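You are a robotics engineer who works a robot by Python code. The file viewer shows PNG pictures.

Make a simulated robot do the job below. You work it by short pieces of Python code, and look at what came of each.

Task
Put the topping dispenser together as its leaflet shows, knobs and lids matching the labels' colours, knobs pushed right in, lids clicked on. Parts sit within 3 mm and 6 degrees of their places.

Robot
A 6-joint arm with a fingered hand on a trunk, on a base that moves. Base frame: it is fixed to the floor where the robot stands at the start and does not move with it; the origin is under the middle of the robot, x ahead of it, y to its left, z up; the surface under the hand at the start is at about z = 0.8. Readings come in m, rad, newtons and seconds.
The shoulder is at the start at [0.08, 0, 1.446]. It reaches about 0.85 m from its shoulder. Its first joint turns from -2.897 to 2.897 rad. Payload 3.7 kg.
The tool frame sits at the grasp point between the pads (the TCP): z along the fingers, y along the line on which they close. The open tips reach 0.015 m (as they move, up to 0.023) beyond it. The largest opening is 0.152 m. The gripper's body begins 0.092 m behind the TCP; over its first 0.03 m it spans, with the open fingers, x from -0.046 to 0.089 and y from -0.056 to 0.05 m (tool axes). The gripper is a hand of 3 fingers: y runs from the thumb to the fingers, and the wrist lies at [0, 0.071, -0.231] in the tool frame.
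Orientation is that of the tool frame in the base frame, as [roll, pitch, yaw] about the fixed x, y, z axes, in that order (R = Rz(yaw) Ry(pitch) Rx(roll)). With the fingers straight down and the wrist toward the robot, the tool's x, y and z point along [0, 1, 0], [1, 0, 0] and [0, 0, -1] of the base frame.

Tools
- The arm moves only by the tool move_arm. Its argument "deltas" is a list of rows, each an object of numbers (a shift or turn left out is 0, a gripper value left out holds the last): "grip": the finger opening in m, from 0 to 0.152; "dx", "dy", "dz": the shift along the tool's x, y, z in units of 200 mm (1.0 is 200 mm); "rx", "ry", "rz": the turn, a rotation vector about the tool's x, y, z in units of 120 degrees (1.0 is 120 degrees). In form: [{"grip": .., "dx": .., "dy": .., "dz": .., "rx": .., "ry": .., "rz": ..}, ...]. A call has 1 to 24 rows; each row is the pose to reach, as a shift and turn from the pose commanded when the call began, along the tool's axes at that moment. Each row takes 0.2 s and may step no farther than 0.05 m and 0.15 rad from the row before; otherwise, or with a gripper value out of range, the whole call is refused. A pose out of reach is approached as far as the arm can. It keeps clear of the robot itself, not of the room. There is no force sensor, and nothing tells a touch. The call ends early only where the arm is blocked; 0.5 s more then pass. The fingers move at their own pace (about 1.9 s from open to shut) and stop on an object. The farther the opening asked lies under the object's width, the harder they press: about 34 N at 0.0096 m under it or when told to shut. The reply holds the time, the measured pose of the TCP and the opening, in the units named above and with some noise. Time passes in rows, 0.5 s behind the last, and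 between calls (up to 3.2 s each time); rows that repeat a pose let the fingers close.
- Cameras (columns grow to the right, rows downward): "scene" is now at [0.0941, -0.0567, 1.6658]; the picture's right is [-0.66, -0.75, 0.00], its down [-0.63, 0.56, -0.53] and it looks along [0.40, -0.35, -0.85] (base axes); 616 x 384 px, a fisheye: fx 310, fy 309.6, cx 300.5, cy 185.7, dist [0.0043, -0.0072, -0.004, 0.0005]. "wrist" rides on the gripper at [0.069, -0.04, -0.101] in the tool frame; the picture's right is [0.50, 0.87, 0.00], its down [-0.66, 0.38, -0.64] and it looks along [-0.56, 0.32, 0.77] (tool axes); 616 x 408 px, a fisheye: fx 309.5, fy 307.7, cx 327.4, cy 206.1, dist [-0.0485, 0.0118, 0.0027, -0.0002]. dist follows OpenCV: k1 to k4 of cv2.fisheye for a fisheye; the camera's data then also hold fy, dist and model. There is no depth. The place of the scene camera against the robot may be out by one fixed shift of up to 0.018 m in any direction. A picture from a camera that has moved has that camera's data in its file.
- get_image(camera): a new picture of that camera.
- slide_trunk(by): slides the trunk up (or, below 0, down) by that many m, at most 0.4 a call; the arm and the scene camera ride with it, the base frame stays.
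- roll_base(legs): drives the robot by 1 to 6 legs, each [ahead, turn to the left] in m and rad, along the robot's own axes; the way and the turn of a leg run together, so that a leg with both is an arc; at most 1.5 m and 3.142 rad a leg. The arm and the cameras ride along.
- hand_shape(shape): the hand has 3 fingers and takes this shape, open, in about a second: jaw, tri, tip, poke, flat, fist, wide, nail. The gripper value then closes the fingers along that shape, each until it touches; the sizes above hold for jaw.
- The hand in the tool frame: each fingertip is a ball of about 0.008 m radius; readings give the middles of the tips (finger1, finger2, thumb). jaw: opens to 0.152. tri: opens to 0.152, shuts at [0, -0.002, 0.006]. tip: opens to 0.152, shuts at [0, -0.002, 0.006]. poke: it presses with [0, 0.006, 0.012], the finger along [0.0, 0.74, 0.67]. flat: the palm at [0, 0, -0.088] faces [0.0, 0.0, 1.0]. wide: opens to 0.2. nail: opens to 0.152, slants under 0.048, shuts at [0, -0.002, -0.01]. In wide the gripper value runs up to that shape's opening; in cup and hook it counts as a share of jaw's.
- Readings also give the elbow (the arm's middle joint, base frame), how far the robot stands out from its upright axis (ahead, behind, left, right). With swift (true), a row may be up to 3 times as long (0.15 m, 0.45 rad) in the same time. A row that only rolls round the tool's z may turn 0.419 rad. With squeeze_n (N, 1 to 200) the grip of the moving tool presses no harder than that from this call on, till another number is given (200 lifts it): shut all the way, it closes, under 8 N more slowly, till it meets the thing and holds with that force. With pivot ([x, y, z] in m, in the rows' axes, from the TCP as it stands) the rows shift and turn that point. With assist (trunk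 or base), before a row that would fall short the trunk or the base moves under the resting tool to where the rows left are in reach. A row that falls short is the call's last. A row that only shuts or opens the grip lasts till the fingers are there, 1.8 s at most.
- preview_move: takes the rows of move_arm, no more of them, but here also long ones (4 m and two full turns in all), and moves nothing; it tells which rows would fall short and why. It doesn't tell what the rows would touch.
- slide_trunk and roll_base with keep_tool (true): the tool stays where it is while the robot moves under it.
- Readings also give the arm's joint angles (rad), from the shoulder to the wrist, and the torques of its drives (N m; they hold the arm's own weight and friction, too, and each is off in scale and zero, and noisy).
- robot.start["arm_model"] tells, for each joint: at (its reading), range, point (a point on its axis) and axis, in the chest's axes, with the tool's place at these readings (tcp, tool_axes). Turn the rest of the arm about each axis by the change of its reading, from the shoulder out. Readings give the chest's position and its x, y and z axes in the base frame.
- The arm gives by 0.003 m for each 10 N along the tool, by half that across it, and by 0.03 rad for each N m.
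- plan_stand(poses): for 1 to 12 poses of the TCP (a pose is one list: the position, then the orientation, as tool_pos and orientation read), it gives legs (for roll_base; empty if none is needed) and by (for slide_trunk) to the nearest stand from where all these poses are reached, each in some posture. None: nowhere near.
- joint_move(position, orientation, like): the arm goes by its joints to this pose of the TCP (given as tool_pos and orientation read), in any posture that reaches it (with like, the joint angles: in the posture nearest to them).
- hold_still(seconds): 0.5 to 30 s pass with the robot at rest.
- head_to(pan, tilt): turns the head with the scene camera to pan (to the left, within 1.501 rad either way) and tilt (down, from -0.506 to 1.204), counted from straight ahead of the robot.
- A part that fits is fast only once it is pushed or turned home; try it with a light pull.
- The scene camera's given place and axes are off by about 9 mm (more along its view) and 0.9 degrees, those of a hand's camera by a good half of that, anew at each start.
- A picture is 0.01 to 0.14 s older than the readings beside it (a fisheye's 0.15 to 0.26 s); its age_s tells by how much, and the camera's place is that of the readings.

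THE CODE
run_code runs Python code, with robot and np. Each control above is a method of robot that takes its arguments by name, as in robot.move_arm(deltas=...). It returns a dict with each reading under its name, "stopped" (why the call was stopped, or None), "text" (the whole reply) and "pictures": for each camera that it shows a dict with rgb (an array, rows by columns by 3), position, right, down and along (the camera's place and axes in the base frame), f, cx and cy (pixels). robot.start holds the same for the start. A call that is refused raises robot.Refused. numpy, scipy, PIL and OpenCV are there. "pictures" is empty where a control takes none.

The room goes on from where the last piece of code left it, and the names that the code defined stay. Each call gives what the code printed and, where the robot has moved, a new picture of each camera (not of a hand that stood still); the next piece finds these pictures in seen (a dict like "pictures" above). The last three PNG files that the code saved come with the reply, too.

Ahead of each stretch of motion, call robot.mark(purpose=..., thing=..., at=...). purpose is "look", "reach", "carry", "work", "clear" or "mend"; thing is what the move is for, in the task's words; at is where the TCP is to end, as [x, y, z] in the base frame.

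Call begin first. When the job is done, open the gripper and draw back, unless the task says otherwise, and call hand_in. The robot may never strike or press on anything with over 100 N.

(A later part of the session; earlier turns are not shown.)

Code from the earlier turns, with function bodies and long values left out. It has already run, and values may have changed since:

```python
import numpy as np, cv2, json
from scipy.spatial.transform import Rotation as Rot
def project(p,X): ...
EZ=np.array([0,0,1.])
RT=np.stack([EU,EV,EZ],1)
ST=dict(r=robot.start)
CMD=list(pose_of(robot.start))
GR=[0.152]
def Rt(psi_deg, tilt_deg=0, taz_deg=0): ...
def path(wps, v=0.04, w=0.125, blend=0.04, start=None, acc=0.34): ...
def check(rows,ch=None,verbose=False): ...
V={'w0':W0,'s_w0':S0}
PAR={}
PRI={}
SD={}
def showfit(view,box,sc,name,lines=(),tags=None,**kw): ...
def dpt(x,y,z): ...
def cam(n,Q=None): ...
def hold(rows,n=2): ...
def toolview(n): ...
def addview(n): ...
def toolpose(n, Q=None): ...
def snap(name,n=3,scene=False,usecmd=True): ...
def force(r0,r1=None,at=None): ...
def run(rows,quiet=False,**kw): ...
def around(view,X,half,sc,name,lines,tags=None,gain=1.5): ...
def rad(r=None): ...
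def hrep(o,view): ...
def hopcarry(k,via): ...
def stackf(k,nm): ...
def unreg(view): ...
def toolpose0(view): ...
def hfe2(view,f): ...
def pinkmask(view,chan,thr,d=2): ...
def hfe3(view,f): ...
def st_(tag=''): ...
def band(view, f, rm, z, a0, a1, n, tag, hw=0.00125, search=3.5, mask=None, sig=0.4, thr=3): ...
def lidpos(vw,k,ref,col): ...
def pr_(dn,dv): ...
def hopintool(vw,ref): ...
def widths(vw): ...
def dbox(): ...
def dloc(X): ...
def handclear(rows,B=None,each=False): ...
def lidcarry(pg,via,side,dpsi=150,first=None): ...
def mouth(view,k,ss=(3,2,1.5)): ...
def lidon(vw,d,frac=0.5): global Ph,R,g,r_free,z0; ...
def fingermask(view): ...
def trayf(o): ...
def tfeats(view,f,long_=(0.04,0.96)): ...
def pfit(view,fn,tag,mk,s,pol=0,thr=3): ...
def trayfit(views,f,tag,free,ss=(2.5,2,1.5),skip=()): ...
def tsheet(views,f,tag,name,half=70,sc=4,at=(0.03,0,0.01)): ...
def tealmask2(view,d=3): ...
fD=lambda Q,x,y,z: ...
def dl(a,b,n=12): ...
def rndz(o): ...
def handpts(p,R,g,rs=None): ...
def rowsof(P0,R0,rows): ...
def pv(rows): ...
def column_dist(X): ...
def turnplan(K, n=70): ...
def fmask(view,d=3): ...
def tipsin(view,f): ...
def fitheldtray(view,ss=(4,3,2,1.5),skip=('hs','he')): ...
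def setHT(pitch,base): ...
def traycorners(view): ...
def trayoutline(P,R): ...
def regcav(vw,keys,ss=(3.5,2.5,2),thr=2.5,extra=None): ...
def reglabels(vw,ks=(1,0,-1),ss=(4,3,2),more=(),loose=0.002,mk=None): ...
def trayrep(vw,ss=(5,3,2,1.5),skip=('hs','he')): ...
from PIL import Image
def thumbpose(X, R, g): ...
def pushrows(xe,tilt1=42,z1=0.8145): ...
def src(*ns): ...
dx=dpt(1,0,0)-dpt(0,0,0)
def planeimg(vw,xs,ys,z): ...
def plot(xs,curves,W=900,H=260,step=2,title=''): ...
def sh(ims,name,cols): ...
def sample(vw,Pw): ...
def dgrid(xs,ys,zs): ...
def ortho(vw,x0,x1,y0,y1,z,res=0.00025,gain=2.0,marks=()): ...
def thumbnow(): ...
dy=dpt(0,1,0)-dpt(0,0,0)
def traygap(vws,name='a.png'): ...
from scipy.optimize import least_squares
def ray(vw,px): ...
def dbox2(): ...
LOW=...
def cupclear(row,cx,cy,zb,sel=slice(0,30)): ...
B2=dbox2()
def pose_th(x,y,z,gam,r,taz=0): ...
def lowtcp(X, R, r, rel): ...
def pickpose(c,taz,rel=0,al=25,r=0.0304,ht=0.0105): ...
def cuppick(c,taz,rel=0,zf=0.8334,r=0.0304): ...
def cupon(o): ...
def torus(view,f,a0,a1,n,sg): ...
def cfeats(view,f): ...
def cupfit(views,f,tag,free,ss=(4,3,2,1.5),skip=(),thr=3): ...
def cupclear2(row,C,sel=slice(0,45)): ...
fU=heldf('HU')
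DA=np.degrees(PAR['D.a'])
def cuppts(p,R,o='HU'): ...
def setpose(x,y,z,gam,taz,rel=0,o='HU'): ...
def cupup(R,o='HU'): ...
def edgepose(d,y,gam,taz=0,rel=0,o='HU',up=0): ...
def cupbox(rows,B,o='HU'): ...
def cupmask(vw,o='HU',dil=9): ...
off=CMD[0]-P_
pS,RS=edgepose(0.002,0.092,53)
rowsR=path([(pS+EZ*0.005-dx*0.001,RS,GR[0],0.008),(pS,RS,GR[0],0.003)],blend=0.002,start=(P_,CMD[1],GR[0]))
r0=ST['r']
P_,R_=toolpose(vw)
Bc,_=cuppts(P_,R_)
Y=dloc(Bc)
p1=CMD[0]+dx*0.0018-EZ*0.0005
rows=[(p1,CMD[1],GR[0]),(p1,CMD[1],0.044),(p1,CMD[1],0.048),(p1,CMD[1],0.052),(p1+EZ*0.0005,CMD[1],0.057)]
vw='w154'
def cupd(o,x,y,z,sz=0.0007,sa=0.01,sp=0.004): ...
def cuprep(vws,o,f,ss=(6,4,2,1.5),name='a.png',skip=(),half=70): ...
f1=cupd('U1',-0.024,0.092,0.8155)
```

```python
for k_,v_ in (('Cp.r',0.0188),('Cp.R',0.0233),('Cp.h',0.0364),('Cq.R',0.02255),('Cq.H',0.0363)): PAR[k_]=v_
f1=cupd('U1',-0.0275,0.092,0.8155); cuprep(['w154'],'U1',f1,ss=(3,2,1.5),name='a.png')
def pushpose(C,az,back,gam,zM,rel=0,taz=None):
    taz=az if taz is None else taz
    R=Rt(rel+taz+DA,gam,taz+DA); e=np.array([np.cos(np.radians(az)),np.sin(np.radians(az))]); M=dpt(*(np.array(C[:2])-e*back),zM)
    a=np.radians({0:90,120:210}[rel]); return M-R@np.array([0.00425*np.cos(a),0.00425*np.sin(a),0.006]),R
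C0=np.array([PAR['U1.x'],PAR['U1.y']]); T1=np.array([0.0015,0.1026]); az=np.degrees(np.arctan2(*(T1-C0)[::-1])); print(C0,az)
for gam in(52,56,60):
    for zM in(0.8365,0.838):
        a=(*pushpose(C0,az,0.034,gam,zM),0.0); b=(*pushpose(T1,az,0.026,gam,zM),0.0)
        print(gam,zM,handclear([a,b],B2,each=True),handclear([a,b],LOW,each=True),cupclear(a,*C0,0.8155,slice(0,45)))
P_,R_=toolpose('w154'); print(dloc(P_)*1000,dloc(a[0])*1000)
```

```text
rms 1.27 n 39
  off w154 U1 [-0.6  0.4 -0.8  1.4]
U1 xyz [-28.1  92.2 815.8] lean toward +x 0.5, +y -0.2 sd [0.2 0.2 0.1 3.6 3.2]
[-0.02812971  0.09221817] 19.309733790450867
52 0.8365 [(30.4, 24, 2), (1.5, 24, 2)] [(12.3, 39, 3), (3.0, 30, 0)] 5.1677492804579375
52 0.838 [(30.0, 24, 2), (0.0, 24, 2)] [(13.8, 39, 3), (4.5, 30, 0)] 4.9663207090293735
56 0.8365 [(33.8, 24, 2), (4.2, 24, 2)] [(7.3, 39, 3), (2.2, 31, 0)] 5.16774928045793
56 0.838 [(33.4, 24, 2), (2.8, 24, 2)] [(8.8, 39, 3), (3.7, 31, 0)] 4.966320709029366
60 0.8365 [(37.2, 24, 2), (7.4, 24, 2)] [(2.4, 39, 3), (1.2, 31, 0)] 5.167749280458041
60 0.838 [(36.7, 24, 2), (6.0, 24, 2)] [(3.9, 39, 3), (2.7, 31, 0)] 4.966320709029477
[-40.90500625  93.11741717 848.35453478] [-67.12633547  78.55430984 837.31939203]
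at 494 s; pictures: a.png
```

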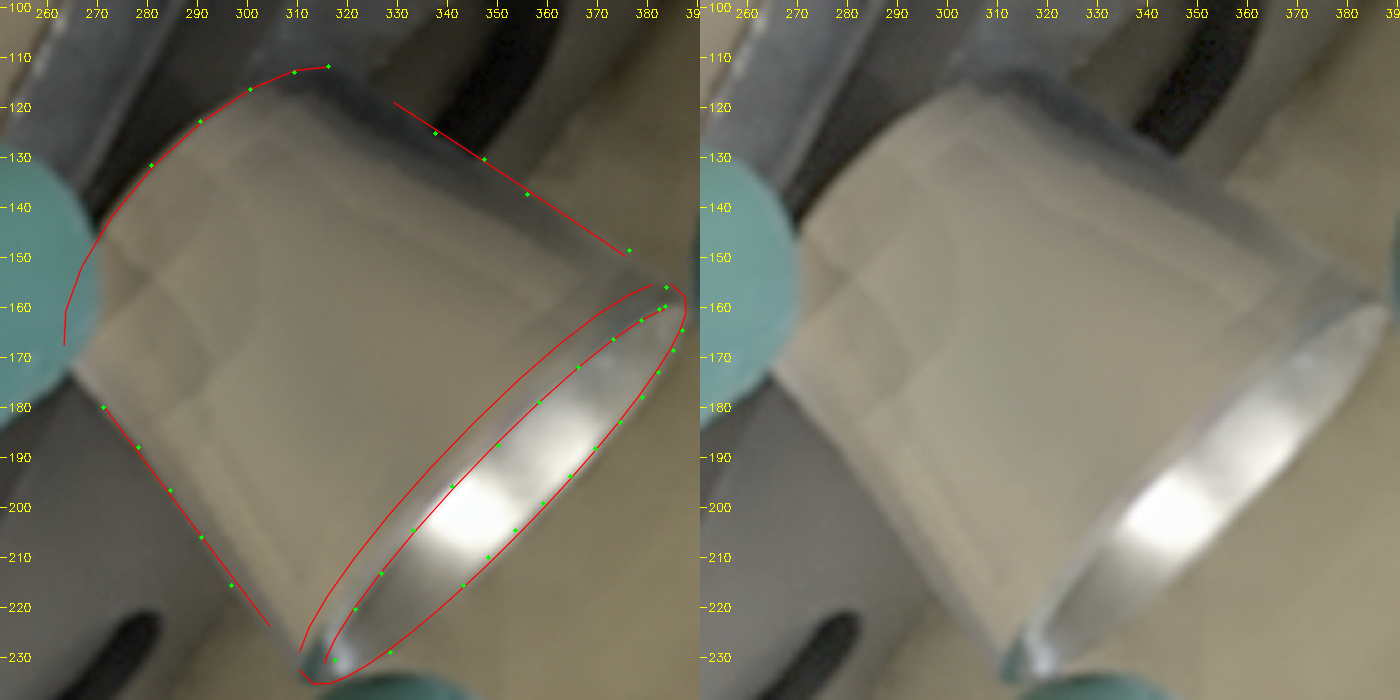

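```python
def pushpose(C,taz,back,gam,zM,rel=0):
    R=Rt(rel+taz+DA,gam,taz+DA); e=np.array([np.cos(np.radians(taz)),np.sin(np.radians(taz))]); M=dpt(*(np.array(C[:2])-e*back),zM)
    a=np.radians({0:90,120:210}[rel]); return M-R@np.array([0.00425*np.cos(a),0.00425*np.sin(a),0.006]),R
for taz in(3,6,9,12):
  for gam in(54,57,60):
    zM=0.8385
    a=(*pushpose(C0,taz,0.034,gam,zM),0.0); b=(*pushpose(T1,taz,0.026,gam,zM),0.0)
    print(taz,gam,handclear([a,b],B2,each=True),handclear([a,b],LOW,each=True))
```

```text
3 54 [(41.0, 9, 0), (7.4, 9, 0)] [(11.8, 39, 3), (4.7, 30, 0)]
3 57 [(42.7, 8, 0), (8.4, 9, 0)] [(8.1, 39, 3), (4.0, 31, 0)]
3 60 [(44.3, 8, 0), (9.6, 9, 0)] [(4.4, 39, 3), (3.2, 31, 0)]
6 54 [(42.3, 22, 2), (8.4, 24, 2)] [(11.8, 39, 3), (4.7, 30, 0)]
6 57 [(44.4, 22, 2), (11.2, 24, 2)] [(8.1, 39, 3), (4.0, 31, 0)]
6 60 [(46.3, 21, 2), (13.4, 9, 0)] [(4.4, 39, 3), (3.2, 31, 0)]
9 54 [(40.4, 23, 2), (6.4, 24, 2)] [(11.8, 39, 3), (4.7, 30, 0)]
9 57 [(42.6, 22, 2), (9.2, 24, 2)] [(8.1, 39, 3), (4.0, 31, 0)]
9 60 [(44.6, 22, 2), (12.0, 24, 2)] [(4.4, 39, 3), (3.2, 31, 0)]
12 54 [(38.2, 23, 2), (4.5, 24, 2)] [(11.8, 39, 3), (4.7, 30, 0)]
12 57 [(40.5, 23, 2), (7.2, 24, 2)] [(8.1, 39, 3), (4.0, 31, 0)]
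12 60 [(42.7, 22, 2), (10.0, 24, 2)] [(4.4, 39, 3), (3.2, 31, 0)]
at 494 s; pictures: none, as the robot has not moved
```

```python
P_,R_=toolpose('w154'); off=CMD[0]-P_; print('off',dloc(CMD[0])*1000-dloc(P_)*1000)
off=dx*-0.002+dy*0.0030-EZ*0.0010
TAZ,GAM,ZM=7,57,0.838
e=(T1-C0)/np.linalg.norm(T1-C0)
pA,RA=pushpose(C0-e*0.006,TAZ,0.0285,GAM,ZM); pB,_=pushpose(T1-e*0.010,TAZ,0.0285,GAM,ZM)
st=(P_,CMD[1],GR[0])
r1_=path([(P_-dx*0.020+EZ*0.002,Rt(DA+2,54,DA+2),0.054,0.010),(pA-dx*0.004+EZ*0.006,RA,0.028,0.008),(pA-dx*0.002,RA,0.002,0.004)],blend=0.004,start=st)
r2_=path([(pA,RA,0.002,0.005),(pB,RA,0.002,0.005)],blend=0.001,start=r1_[-1])
print([round(cupclear(x,*C0,0.8155,slice(0,45)),1) for x in r1_],[round(x[2],3) for x in r1_]); print(handclear(r1_+r2_,B2),handclear(r1_+r2_,LOW),len(r2_))
rows=[(p+off,R,g) for p,R,g in r1_+r2_]; check(rows)
```

```text
off [-1.5944276   2.14377616 -0.54073687]
[3.9, 3.9, 4.8, 5.8, 5.6, 7.0, 6.9, 6.8, 6.9] [0.057, 0.056, 0.055, 0.051, 0.039, 0.024, 0.011, 0.004, 0.002]
((5.5, 8, 0), 0) ((3.4, 30, 3), 0) 9
rows 18 min margin 0.78 max joint step 0.11 lowest elbow 1.13 end q [ 1.42 -0.06  1.33  0.29 -1.15 -1.21]
at 494 s; pictures: none, as the robot has not moved
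```

```python
robot.mark(purpose='work',thing='steel cup',at=(pushpose(T1,TAZ,0.027,GAM,ZM)[0]+off).tolist())
r0=ST['r']; run(rows); force(r0); print(rad()*1000)
vw='w155'; snap(vw); addview(vw); reglabels(vw,loose=0.002)
f1=cupd('U1',*(T1-e*0.010),0.8155,sz=0.001,sa=0.03); cuprep([vw],'U1',f1,name='b.png')
def tipsd(vw):
    P_,R_=toolpose(vw); Y=dloc(P_+np.array(V[vw]['r']['fingertips'])@R_.T)*1000; print('tips',np.round(Y,1).tolist(),'cmd-reg',np.round(dloc(CMD[0])*1000-dloc(P_)*1000,1)); return Y
tipsd(vw)
Image.fromarray(V[vw]['rgb']).resize((1232,816),Image.LANCZOS).save('a.png')
```

```text
t 498.4 uvz [ 0.637  -0.2887  0.8353] psi 6.3 zdir [ 0.831  0.092 -0.548] w 0.0 stopped None
   meas-cmd mm [-0.3 -2.7 -1.4] deg [-0.03  0.24 -0.28] q [1.429, -0.056, 0.0, 1.328, 0.288, -1.154, -1.213] tq [0.14, 5.06, -0.28, 3.84, 0.38, 0.24, -0.1] chest z 1.4747
   tips [[0.0061, 0.004, 0.0062], [-0.0058, 0.0029, 0.0067], [-0.001, -0.0069, 0.0051]]
force by the hand (u,v,z) N [ 0.7  0.4 -0. ]
[7.29451849 6.48459713 6.97208721]
rms 0.66 n 47
w155.t0=2.8(0.2)  w155.t1=-2.4(0.1)  w155.t2=1.7(0.1)
rms 0.43 n 7
U1 xyz [ -2.3  96.9 815.8] lean toward +x 0.5, +y 0.8 sd [ 0.7  0.6  0.4  9.9 23.7]
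tips [[-37.0, 101.4, 837.5], [-35.7, 89.6, 836.3], [-43.0, 93.6, 829.0]] cmd-reg [-2.   3.4 -0.8]
at 499 s; pictures: scene, wrist, b.png, a.png
```

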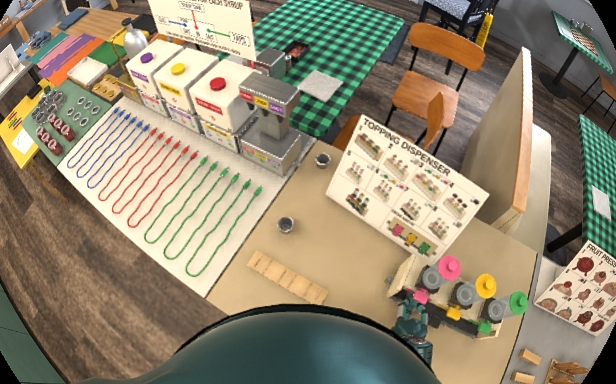

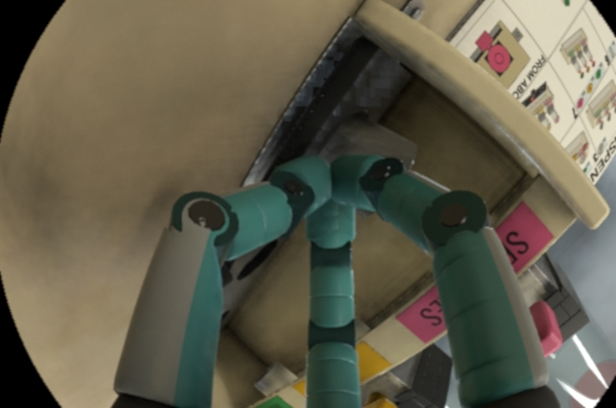

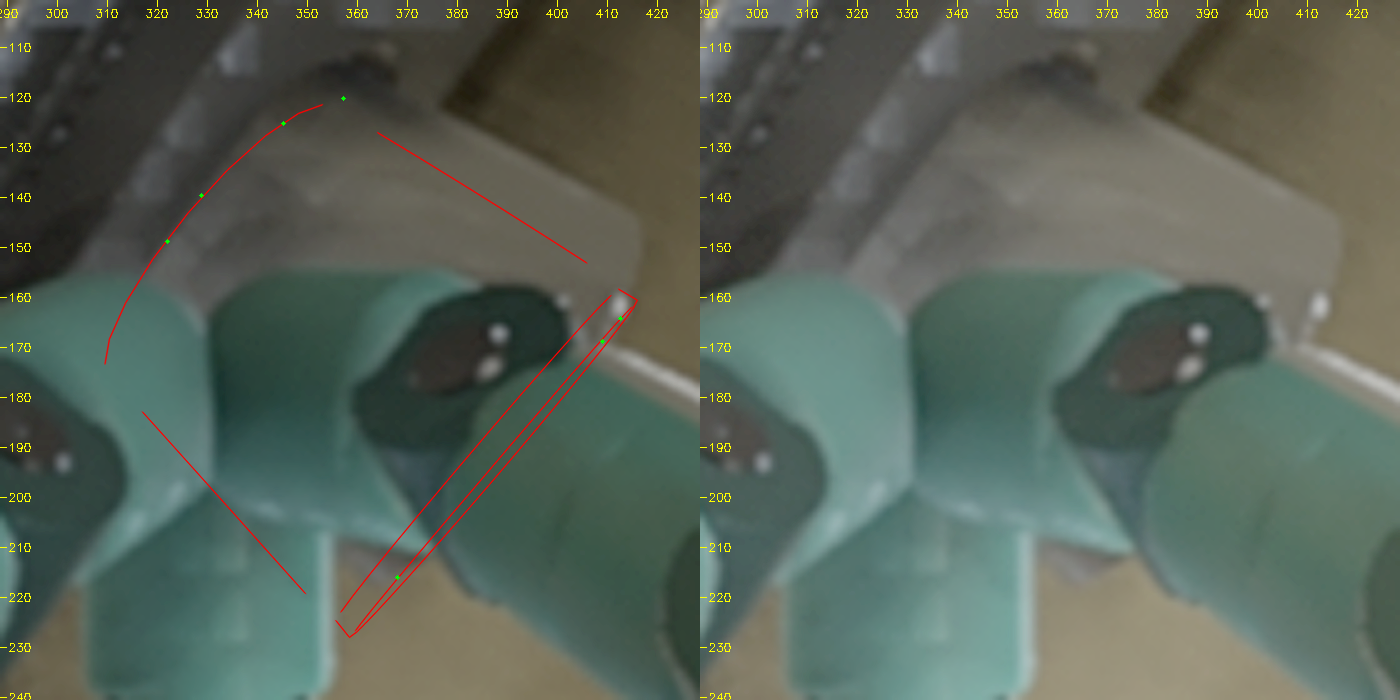

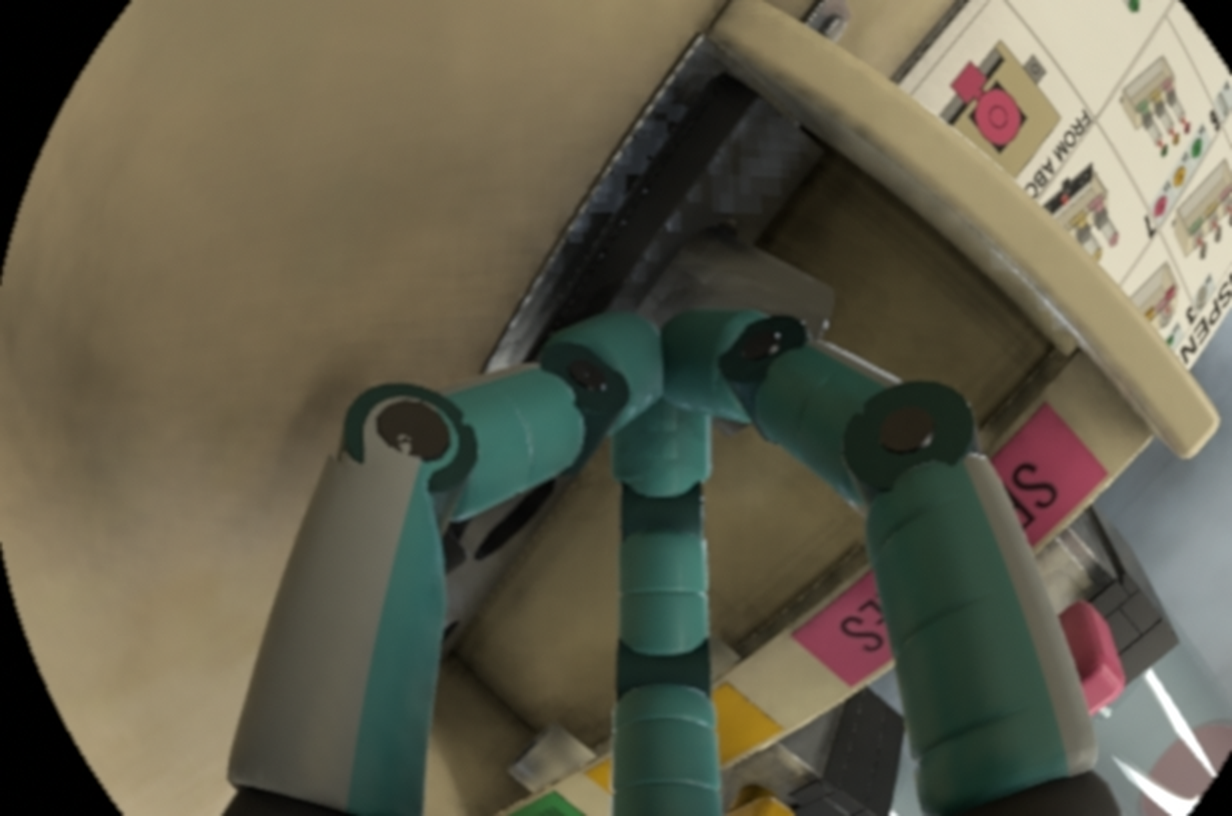

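```python
def cuphull(vw,f,Q,n=90):
    a=np.linspace(0,2*np.pi,n,endpoint=False); H=Q['Cq.H']+0.0008
    X=np.vstack([f(Q,Q['Cp.r']*np.cos(a),Q['Cp.r']*np.sin(a),0*a),f(Q,Q['Cp.R']*np.cos(a),Q['Cp.R']*np.sin(a),0*a+H-0.0012),f(Q,0.0226*np.cos(a),0.0226*np.sin(a),0*a+H)])
    q=project(cam(vw),X); 
    s=np.linspace(0,1,8)[1:-1]; extra=[project(cam(vw),X[:n]*(1-t)+X[n:2*n]*t) for t in s]
    return cv2.convexHull(np.vstack([q]+extra).astype(np.float32))
def manfit(obs,o,f,sig=0.6):
    ks=[f'{o}.{c}' for c in 'xyzab']; x0=np.array([PRI[k][0] for k in ks]); s0=np.array([PRI[k][1] for k in ks])
    def res(x):
        Q=dict(PAR); Q.update(zip(ks,x0+x*s0)); out=[]
        for vw,pts in obs:
            h=cuphull(vw,f,Q); out+=[cv2.pointPolygonTest(h,(float(p[0]),float(p[1])),True)/sig for p in pts]
        return np.r_[out,x]
    r=least_squares(res,np.full(5,0.01),diff_step=None,x_scale=1,jac=lambda x:np.stack([(res(x+e*0.02)-res(x-e*0.02))/0.04 for e in np.eye(5)],1))
    for k,v in zip(ks,x0+r.x*s0): PAR[k]=v
    sd=np.sqrt(np.diag(np.linalg.inv(r.jac.T@r.jac)))*s0
    print(o,'xyz',np.round([PAR[f'{o}.{c}']*1000 for c in 'xyz'],1),'lean toward +x %.1f, +y %.1f'%(np.degrees(PAR[o+'.b']),-np.degrees(PAR[o+'.a'])),'sd',np.round(sd[:3]*1000,1),np.degrees(sd[3:]).round(1),'res',np.round(r.fun[:-5]*sig,1))
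def showcup(vw,f,name='a.png',half=70,sc=5,gain=2.0):
    c=np.round(project(cam(vw),f(PAR,0.,0.,0.018))).astype(int); x0=int(np.clip(c[0]-half,0,616-2*half)); y0=int(np.clip(c[1]-half,0,408-2*half)); box=(x0,y0,x0+2*half,y0+2*half)
    im=showfit(vw,box,sc,None,[],tags=[],sharp=0.4,gain=gain); im2=im.copy(); h=cuphull(vw,f,PAR)[:,0]
    cv2.polylines(im2,[np.round((h-box[:2]+.5)*sc-.5).astype(np.int32)],True,(255,0,0),1)
    if name: sh([im2,im],name,2)
    return im2,im
f1=cupd('U1',-0.005,0.101,0.8150,sz=0.002,sa=0.12,sp=0.006)
manfit([('w155',[(378,122),(395,131),(411,140),(416,147),(415.5,157),(411,168),(365,217),(372,212.5),(357,211),(319,152),(328,138.5),(340,124.5),(351,115.5)])],'U1',f1); showcup('w155',f1);
```

```text
U1 xyz [-8.000e-01  1.027e+02  8.151e+02] lean toward +x -0.3, +y 1.6 sd [1.2 0.4 0.2] [0.6 0.9] res [ 0.  -0.9 -1.5  1.8  1.7 -1.3  0.3 -0.3 -0.5 -0.4  0.2  0.2  0.4]
at 499 s; pictures: a.png
```

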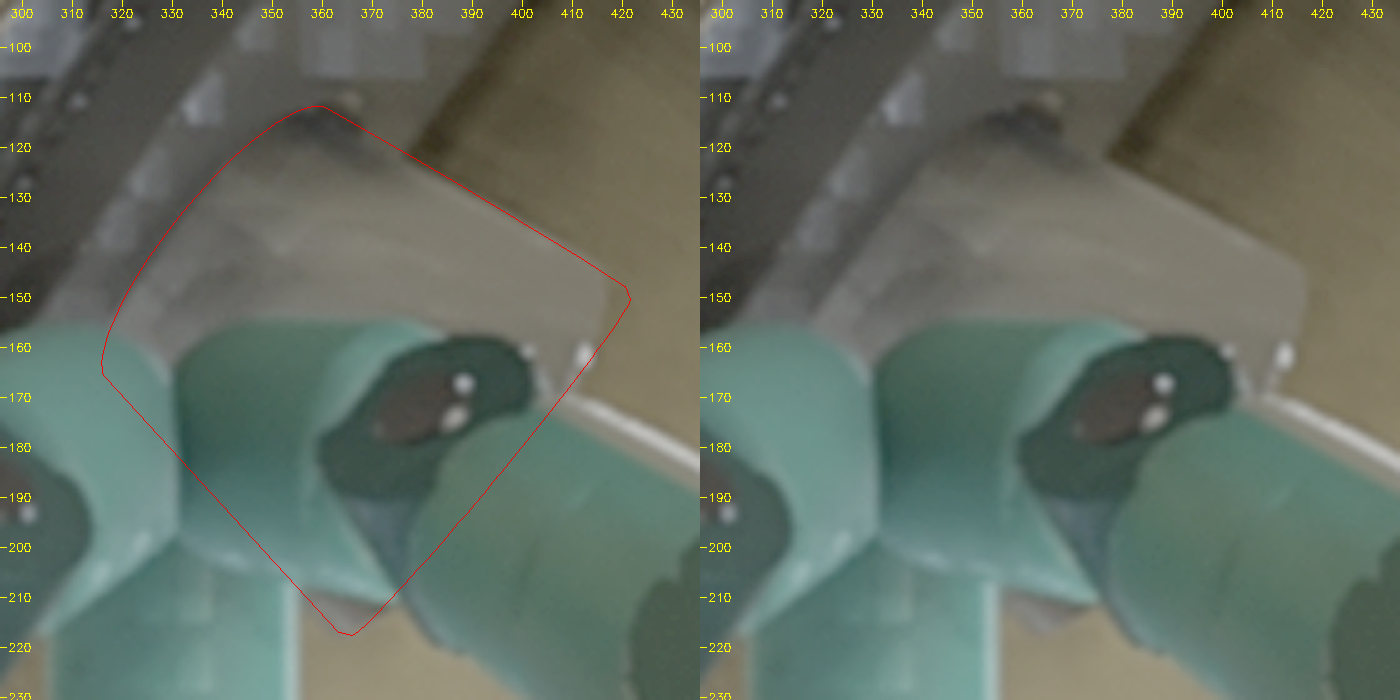

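```python
obs155=[('w155',[(378,122),(395,131),(411,140),(416,147),(415.5,157),(411,168),(365,217),(372,212.5),(357,211),(319,152),(328,138.5),(340,124.5),(351,115.5)])]
f1=cupd('U1',-0.003,0.101,0.8125,sz=0.003,sa=0.12,sp=0.006); PRI['U1.b']=(0.16,0.1)
manfit(obs155,'U1',f1); showcup('w155',f1);
```

```text
U1 xyz [ -5.6 103.6 814.2] lean toward +x 7.9, +y -0.4 sd [1.  0.3 0.4] [0.6 1.8] res [ 0.4 -0.7 -1.6  1.5  1.3 -1.  -0.1 -0.2  0.1 -0.2 -0.6 -0.3  1.2]
at 499 s; pictures: a.png
```

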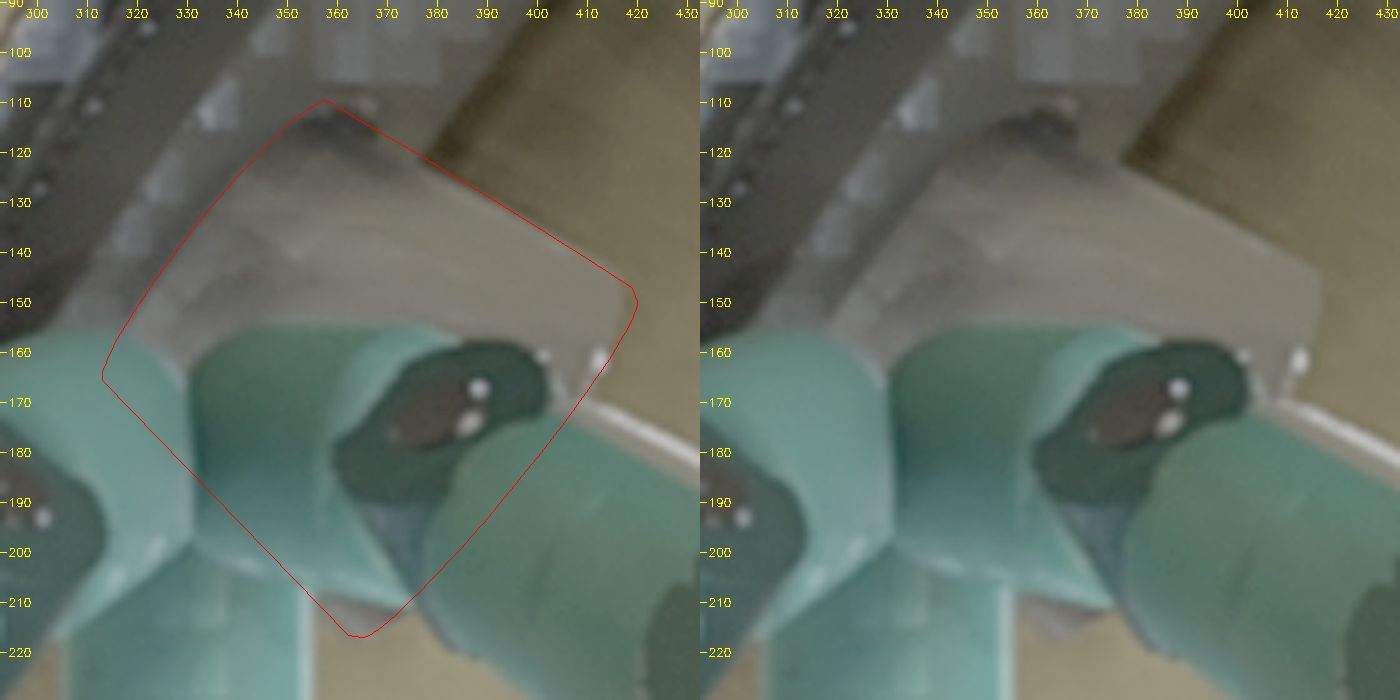

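```python
Y=tipsd('w155'); M=(Y[0]+Y[1])/2000; d=np.array([-0.0262,0.0992,0.8365])-M; dW=dx*d[0]+dy*d[1]+EZ*d[2]
p0=CMD[0].copy(); rows=path([(p0+dx*0.005+dy*d[1]*0.8+EZ*d[2],None,None,0.004),(p0+dW,None,None,0.002)],blend=0.002)
print(len(rows),handclear([(p-off,R,g) for p,R,g in rows],B2),handclear([(p-off,R,g) for p,R,g in rows],LOW))
r0=ST['r']; run(rows); force(r0); print(rad()*1000)
vw='w156'; snap(vw); addview(vw); reglabels(vw,loose=0.002); tipsd(vw)
f1=cupd('U1',*T1,0.8087,sz=0.003,sa=0.1); showcup(vw,f1);
```

```text
tips [[-37.0, 101.4, 837.5], [-35.7, 89.6, 836.3], [-43.0, 93.6, 829.0]] cmd-reg [-2.   3.4 -0.8]
7 ((12.3, 24, 2), 6) ((2.5, 31, 0), 6)
t 500.1 uvz [ 0.6473 -0.2844  0.836 ] psi 6.3 zdir [ 0.831  0.094 -0.548] w 0.0 stopped None
   meas-cmd mm [-0.2 -2.  -0.3] deg [ 0.03  0.25 -0.16] q [1.382, -0.047, 0.0, 1.318, 0.283, -1.14, -1.168] tq [-0.13, 5.42, -0.62, 4.48, 0.33, 0.24, 0.01] chest z 1.4747
   tips [[0.0061, 0.004, 0.0062], [-0.0058, 0.0029, 0.0067], [-0.001, -0.0069, 0.0051]]
force by the hand (u,v,z) N [-0.3 -0.6  0.6]
[7.29451849 6.48459713 6.97208721]
rms 0.72 n 34
w156.t0=1.5(0.2)  w156.t1=-2.2(0.1)  w156.t2=1.1(0.1)
tips [[-26.8, 106.2, 837.1], [-25.6, 94.3, 835.9], [-32.8, 98.3, 828.6]] cmd-reg [-2.   2.4 -0.8]
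at 500 s; pictures: scene, wrist, a.png
```

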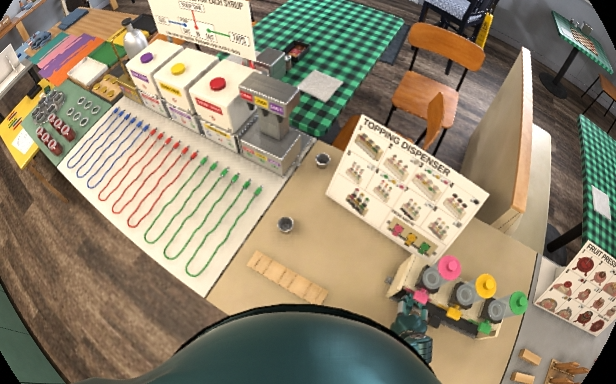

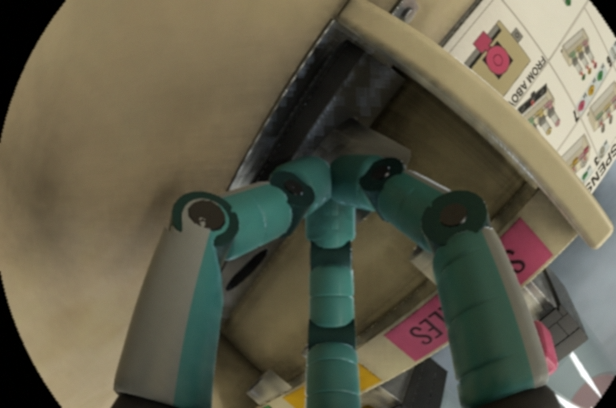

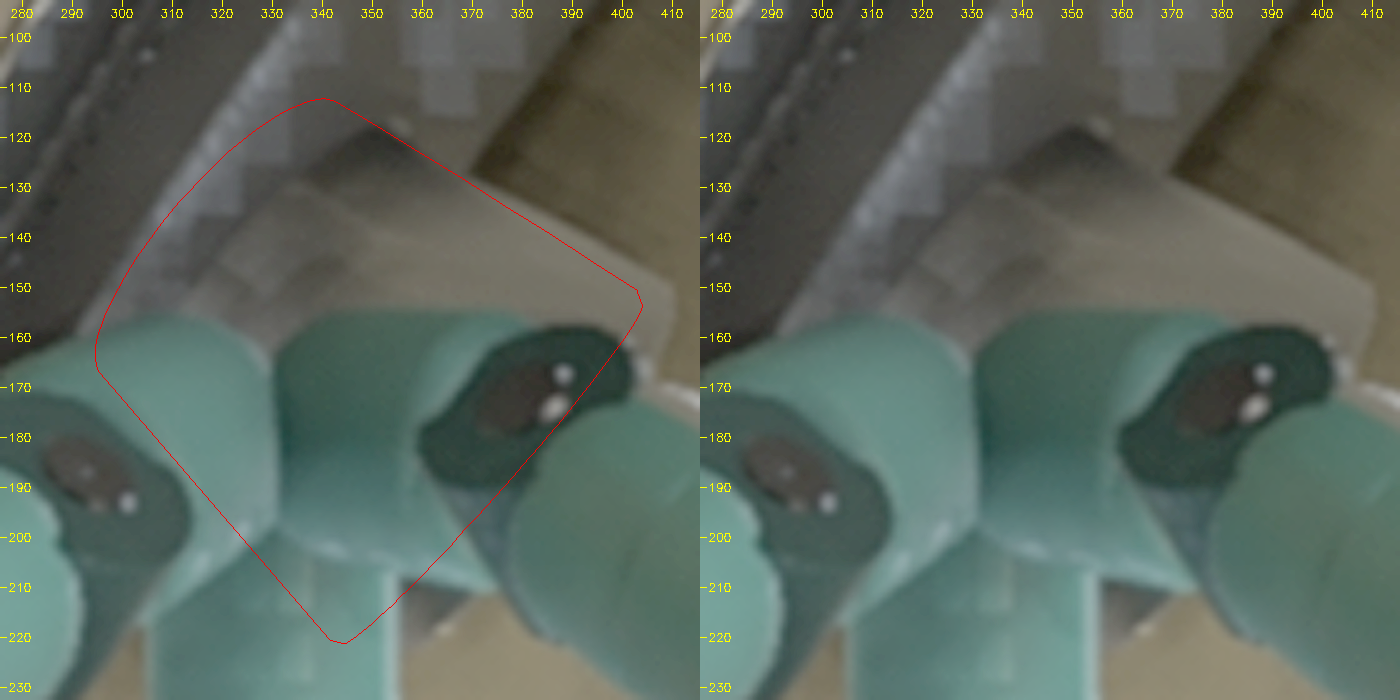

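```python
from scipy.spatial import ConvexHull
def cuphull(vw,f,Q,n=120):
    a=np.linspace(0,2*np.pi,n,endpoint=False); H=Q['Cq.H']+0.0008
    X=np.vstack([f(Q,Q['Cp.r']*np.cos(a),Q['Cp.r']*np.sin(a),0*a),f(Q,Q['Cp.R']*np.cos(a),Q['Cp.R']*np.sin(a),0*a+H-0.0012),f(Q,0.0226*np.cos(a),0.0226*np.sin(a),0*a+H)])
    q=project(cam(vw),np.vstack([X]+[X[:n]*(1-t)+X[n:2*n]*t for t in (0.25,0.5,0.75)])); h=ConvexHull(q); cuphull.eq=h.equations
    return q[h.vertices][:,None]
def manfit(obs,o,f,sig=0.6):
    ks=[f'{o}.{c}' for c in 'xyzab']; x0=np.array([PRI[k][0] for k in ks]); s0=np.array([PRI[k][1] for k in ks])
    def res(x):
        Q=dict(PAR); Q.update(zip(ks,x0+x*s0)); out=[]
        for vw,pts in obs:
            cuphull(vw,f,Q); E=cuphull.eq; out+=list((np.array(pts)@E[:,:2].T+E[:,2]).max(1)/sig)
        return np.r_[out,x]
    r=least_squares(res,np.full(5,0.3),jac=lambda x:np.stack([(res(x+e*0.01)-res(x-e*0.01))/0.02 for e in np.eye(5)],1))
    for k,v in zip(ks,x0+r.x*s0): PAR[k]=v
    sd=np.sqrt(np.diag(np.linalg.inv(r.jac.T@r.jac)))*s0
    print(o,'xyz',np.round([PAR[f'{o}.{c}']*1000 for c in 'xyz'],1).tolist(),'lean toward +x %.1f, +y %.1f'%(np.degrees(PAR[o+'.b']),-np.degrees(PAR[o+'.a'])),'sd',np.round(sd[:3]*1000,1),np.degrees(sd[3:]).round(1),'res',np.round(r.fun[:-5]*sig,1))
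    Bc=dloc(f(PAR,0.0188*np.cos(np.radians(np.arange(360))),0.0188*np.sin(np.radians(np.arange(360))),0.)); print('   base edge highest',np.round(Bc[Bc[:,2].argmax()]*1000,1),'lowest',np.round(Bc[Bc[:,2].argmin()]*1000,1))
def showcup(vw,f,name='a.png',half=70,sc=5,gain=2.0,T=None):
    c=np.round(project(cam(vw),f(PAR,0.,0.,0.018))).astype(int); x0=int(np.clip(c[0]-half,0,616-2*half)); y0=int(np.clip(c[1]-half,0,408-2*half)); box=(x0,y0,x0+2*half,y0+2*half)
    im=showfit(vw,box,sc,None,[],tags=[],sharp=0.4,gain=gain); im2=im.copy(); h=cuphull(vw,f,PAR)[:,0]
    cv2.polylines(im2,[np.round((h-box[:2]+.5)*sc-.5).astype(np.int32)],True,(255,0,0),1)
    if T is not None:
        a=np.radians(np.arange(0,360,6)); q=project(cam(vw),np.array([dpt(T[0]+0.0203*np.cos(t),T[1]+0.0203*np.sin(t),0.8155) for t in a])); cv2.polylines(im2,[np.round((q-box[:2]+.5)*sc-.5).astype(np.int32)],True,(0,255,255),1)
    if name: sh([im2,im],name,2)
    return im2,im
f1=cupd('U1',-0.003,0.102,0.8125,sz=0.002,sa=0.1,sp=0.005); PRI['U1.b']=(0.16,0.1); manfit(obs155,'U1',f1); a=showcup('w155',f1,None,T=T1)
f1=cupd('U1',0.0,0.1026,0.8120,sz=0.002,sa=0.1,sp=0.004); PRI['U1.b']=(0.14,0.1)
manfit([('w156',[(372,127),(390,137),(405,146),(410,151),(409.5,160),(362,220),(370,212)])],'U1',f1); b=showcup('w156',f1,None,T=T1)
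sh([*a,*b],'a.png',2)
```

```text
U1 xyz [-5.6, 103.6, 814.2] lean toward +x 8.0, +y -0.4 sd [1.  0.3 0.3] [0.6 1.8] res [-0.4  0.7  1.6 -1.5 -1.3  1.   0.1  0.3 -0.1  0.2  0.6  0.3 -1.2]
   base edge highest [-24.2 104.6 816.8] lowest [ 13.  102.6 811.6]
U1 xyz [-0.9, 104.6, 812.1] lean toward +x 11.4, +y 0.1 sd [3.5 0.8 0.3] [0.9 1.9] res [-0.1  0.3  0.3 -0.6  0.4  0.3 -0.4]
   base edge highest [-19.3 104.6 815.8] lowest [ 17.6 104.6 808.4]
at 500 s; pictures: a.png
```

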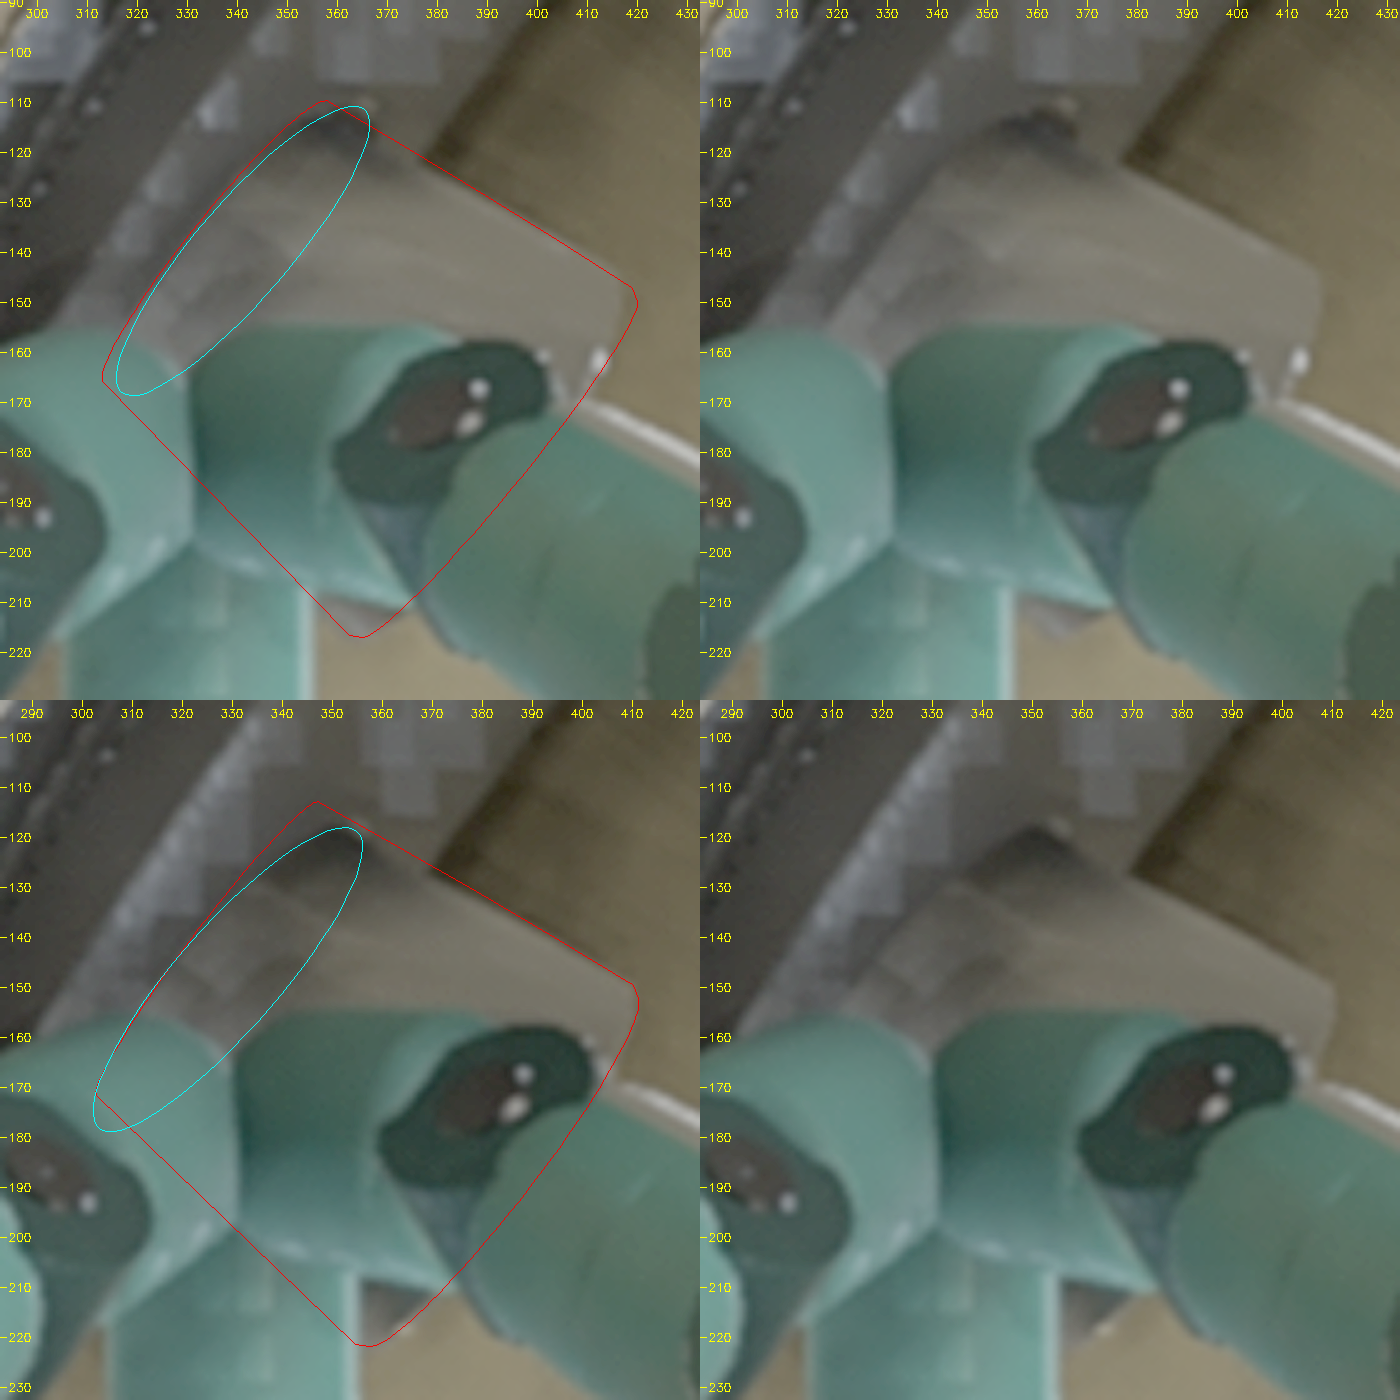

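```python
p0=CMD[0].copy(); rows=[(p0+dx*0.001-EZ*0.0003,CMD[1],GR[0]),(p0+dx*0.002-EZ*0.001,CMD[1],GR[0])]
run(rows); force(r0)
vw='w157'; snap(vw); addview(vw); reglabels(vw,loose=0.002); tipsd(vw)
f1=cupd('U1',*T1,0.8087,sz=0.003,sa=0.1); showcup(vw,f1,T=T1);
```

```text
t 500.7 uvz [ 0.6483 -0.2839  0.8359] psi 6.3 zdir [ 0.833  0.093 -0.545] w 0.0 stopped None
   meas-cmd mm [-1.2 -1.5  0.6] deg [ 0.06  0.02 -0.22] q [1.381, -0.047, 0.0, 1.311, 0.283, -1.134, -1.166] tq [0.35, 5.13, -0.1, 4.02, 0.47, 0.21, -0.07] chest z 1.4747
   tips [[0.0061, 0.004, 0.0062], [-0.0057, 0.0028, 0.006], [-0.001, -0.0069, 0.0051]]
force by the hand (u,v,z) N [-0.6 -0.   1. ]
rms 0.85 n 33
w157.t0=1.0(0.2)  w157.t1=-2.6(0.1)  w157.t2=2.0(0.1)
tips [[-25.7, 105.8, 837.1], [-25.2, 94.0, 836.2], [-31.7, 98.0, 828.6]] cmd-reg [-1.   2.7 -1.9]
at 501 s; pictures: scene, wrist, a.png
```

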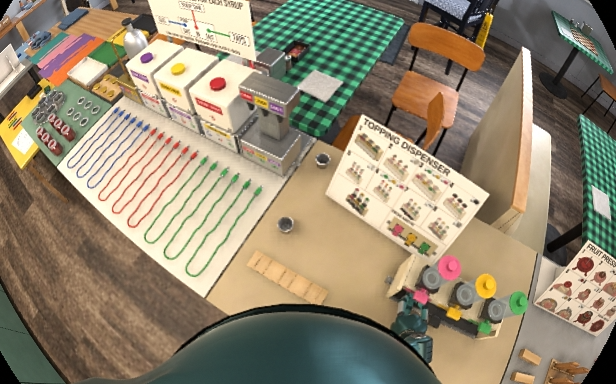

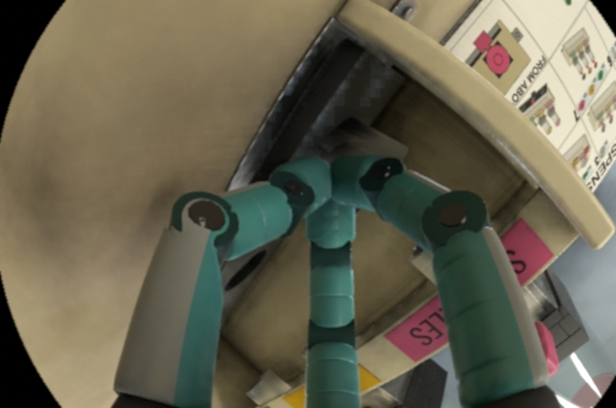

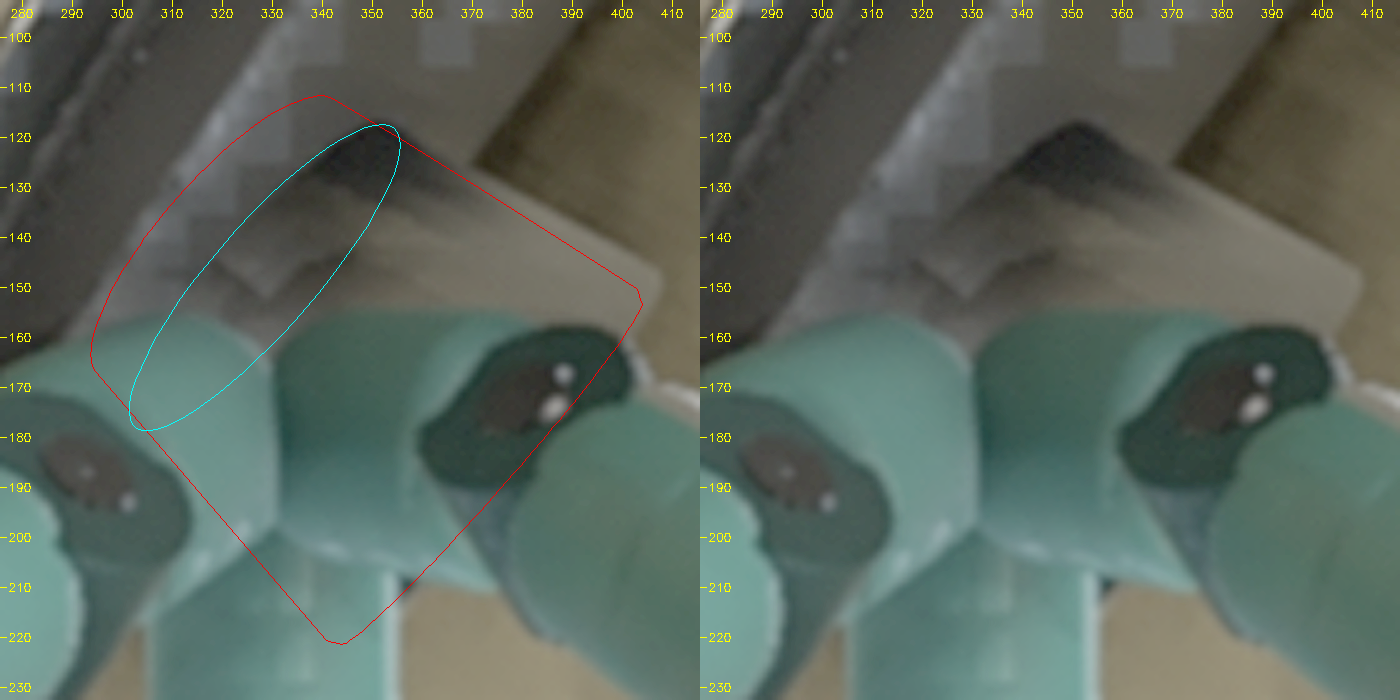

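```python
p0=CMD[0].copy()
rows=path([(p0-dx*0.018+EZ*0.002,None,0.002,0.012),(p0-dx*0.055+EZ*0.022,Rt(DA+10,54,DA+5),0.05,0.02)],blend=0.01)
print(handclear([(p-off,R,g) for p,R,g in rows],B2),handclear([(p-off,R,g) for p,R,g in rows],LOW),[round(cupclear((p-off,R,g),*T1,0.8087,slice(0,45)),1) for p,R,g in rows])
robot.mark(purpose='clear',thing='steel cup',at=rows[-1][0].tolist())
run(hold(rows,1))
vw='w158'; snap(vw); addview(vw); reglabels(vw,loose=0.002)
f1=cupd('U1',*T1,0.8087,sz=0.001,sa=0.03); cuprep([vw],'U1',f1,ss=(4,3,2,1.5),name=None or 'b.png',skip=('bot',),half=55); showcup(vw,f1,T=T1,half=55,sc=7);
```

```text
((12.6, 24, 2), 0) ((1.6, 31, 0), 0) [-2.3, 2.5, 11.2, 25.1, 38.9, 47.5, 50.5]
t 502.8 uvz [ 0.5963 -0.2835  0.8573] psi 12.7 zdir [ 0.805  0.065 -0.59 ] w 0.0496 stopped None
   meas-cmd mm [ 1.8 -1.5 -0. ] deg [ 0.13  0.14 -0.08] q [1.513, -0.178, 0.0, 1.562, 0.213, -1.244, -1.278] tq [0.42, 3.91, -0.2, 3.93, 0.4, 0.16, -0.04] chest z 1.4747
   tips [[0.028, 0.0159, 0.0057], [-0.0272, 0.0154, 0.006], [-0.0005, -0.033, 0.006]]
rms 0.92 n 77
w158.t0=1.9(0.3)  w158.t1=-2.4(0.3)  w158.t2=1.1(0.1)
rms 0.92 n 34
U1 xyz [3.000e-01 1.043e+02 8.084e+02] lean toward +x 0.8, +y -0.0 sd [0.7 0.3 0.2 6.1 5.8]
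at 503 s; pictures: scene, wrist, b.png, a.png
```

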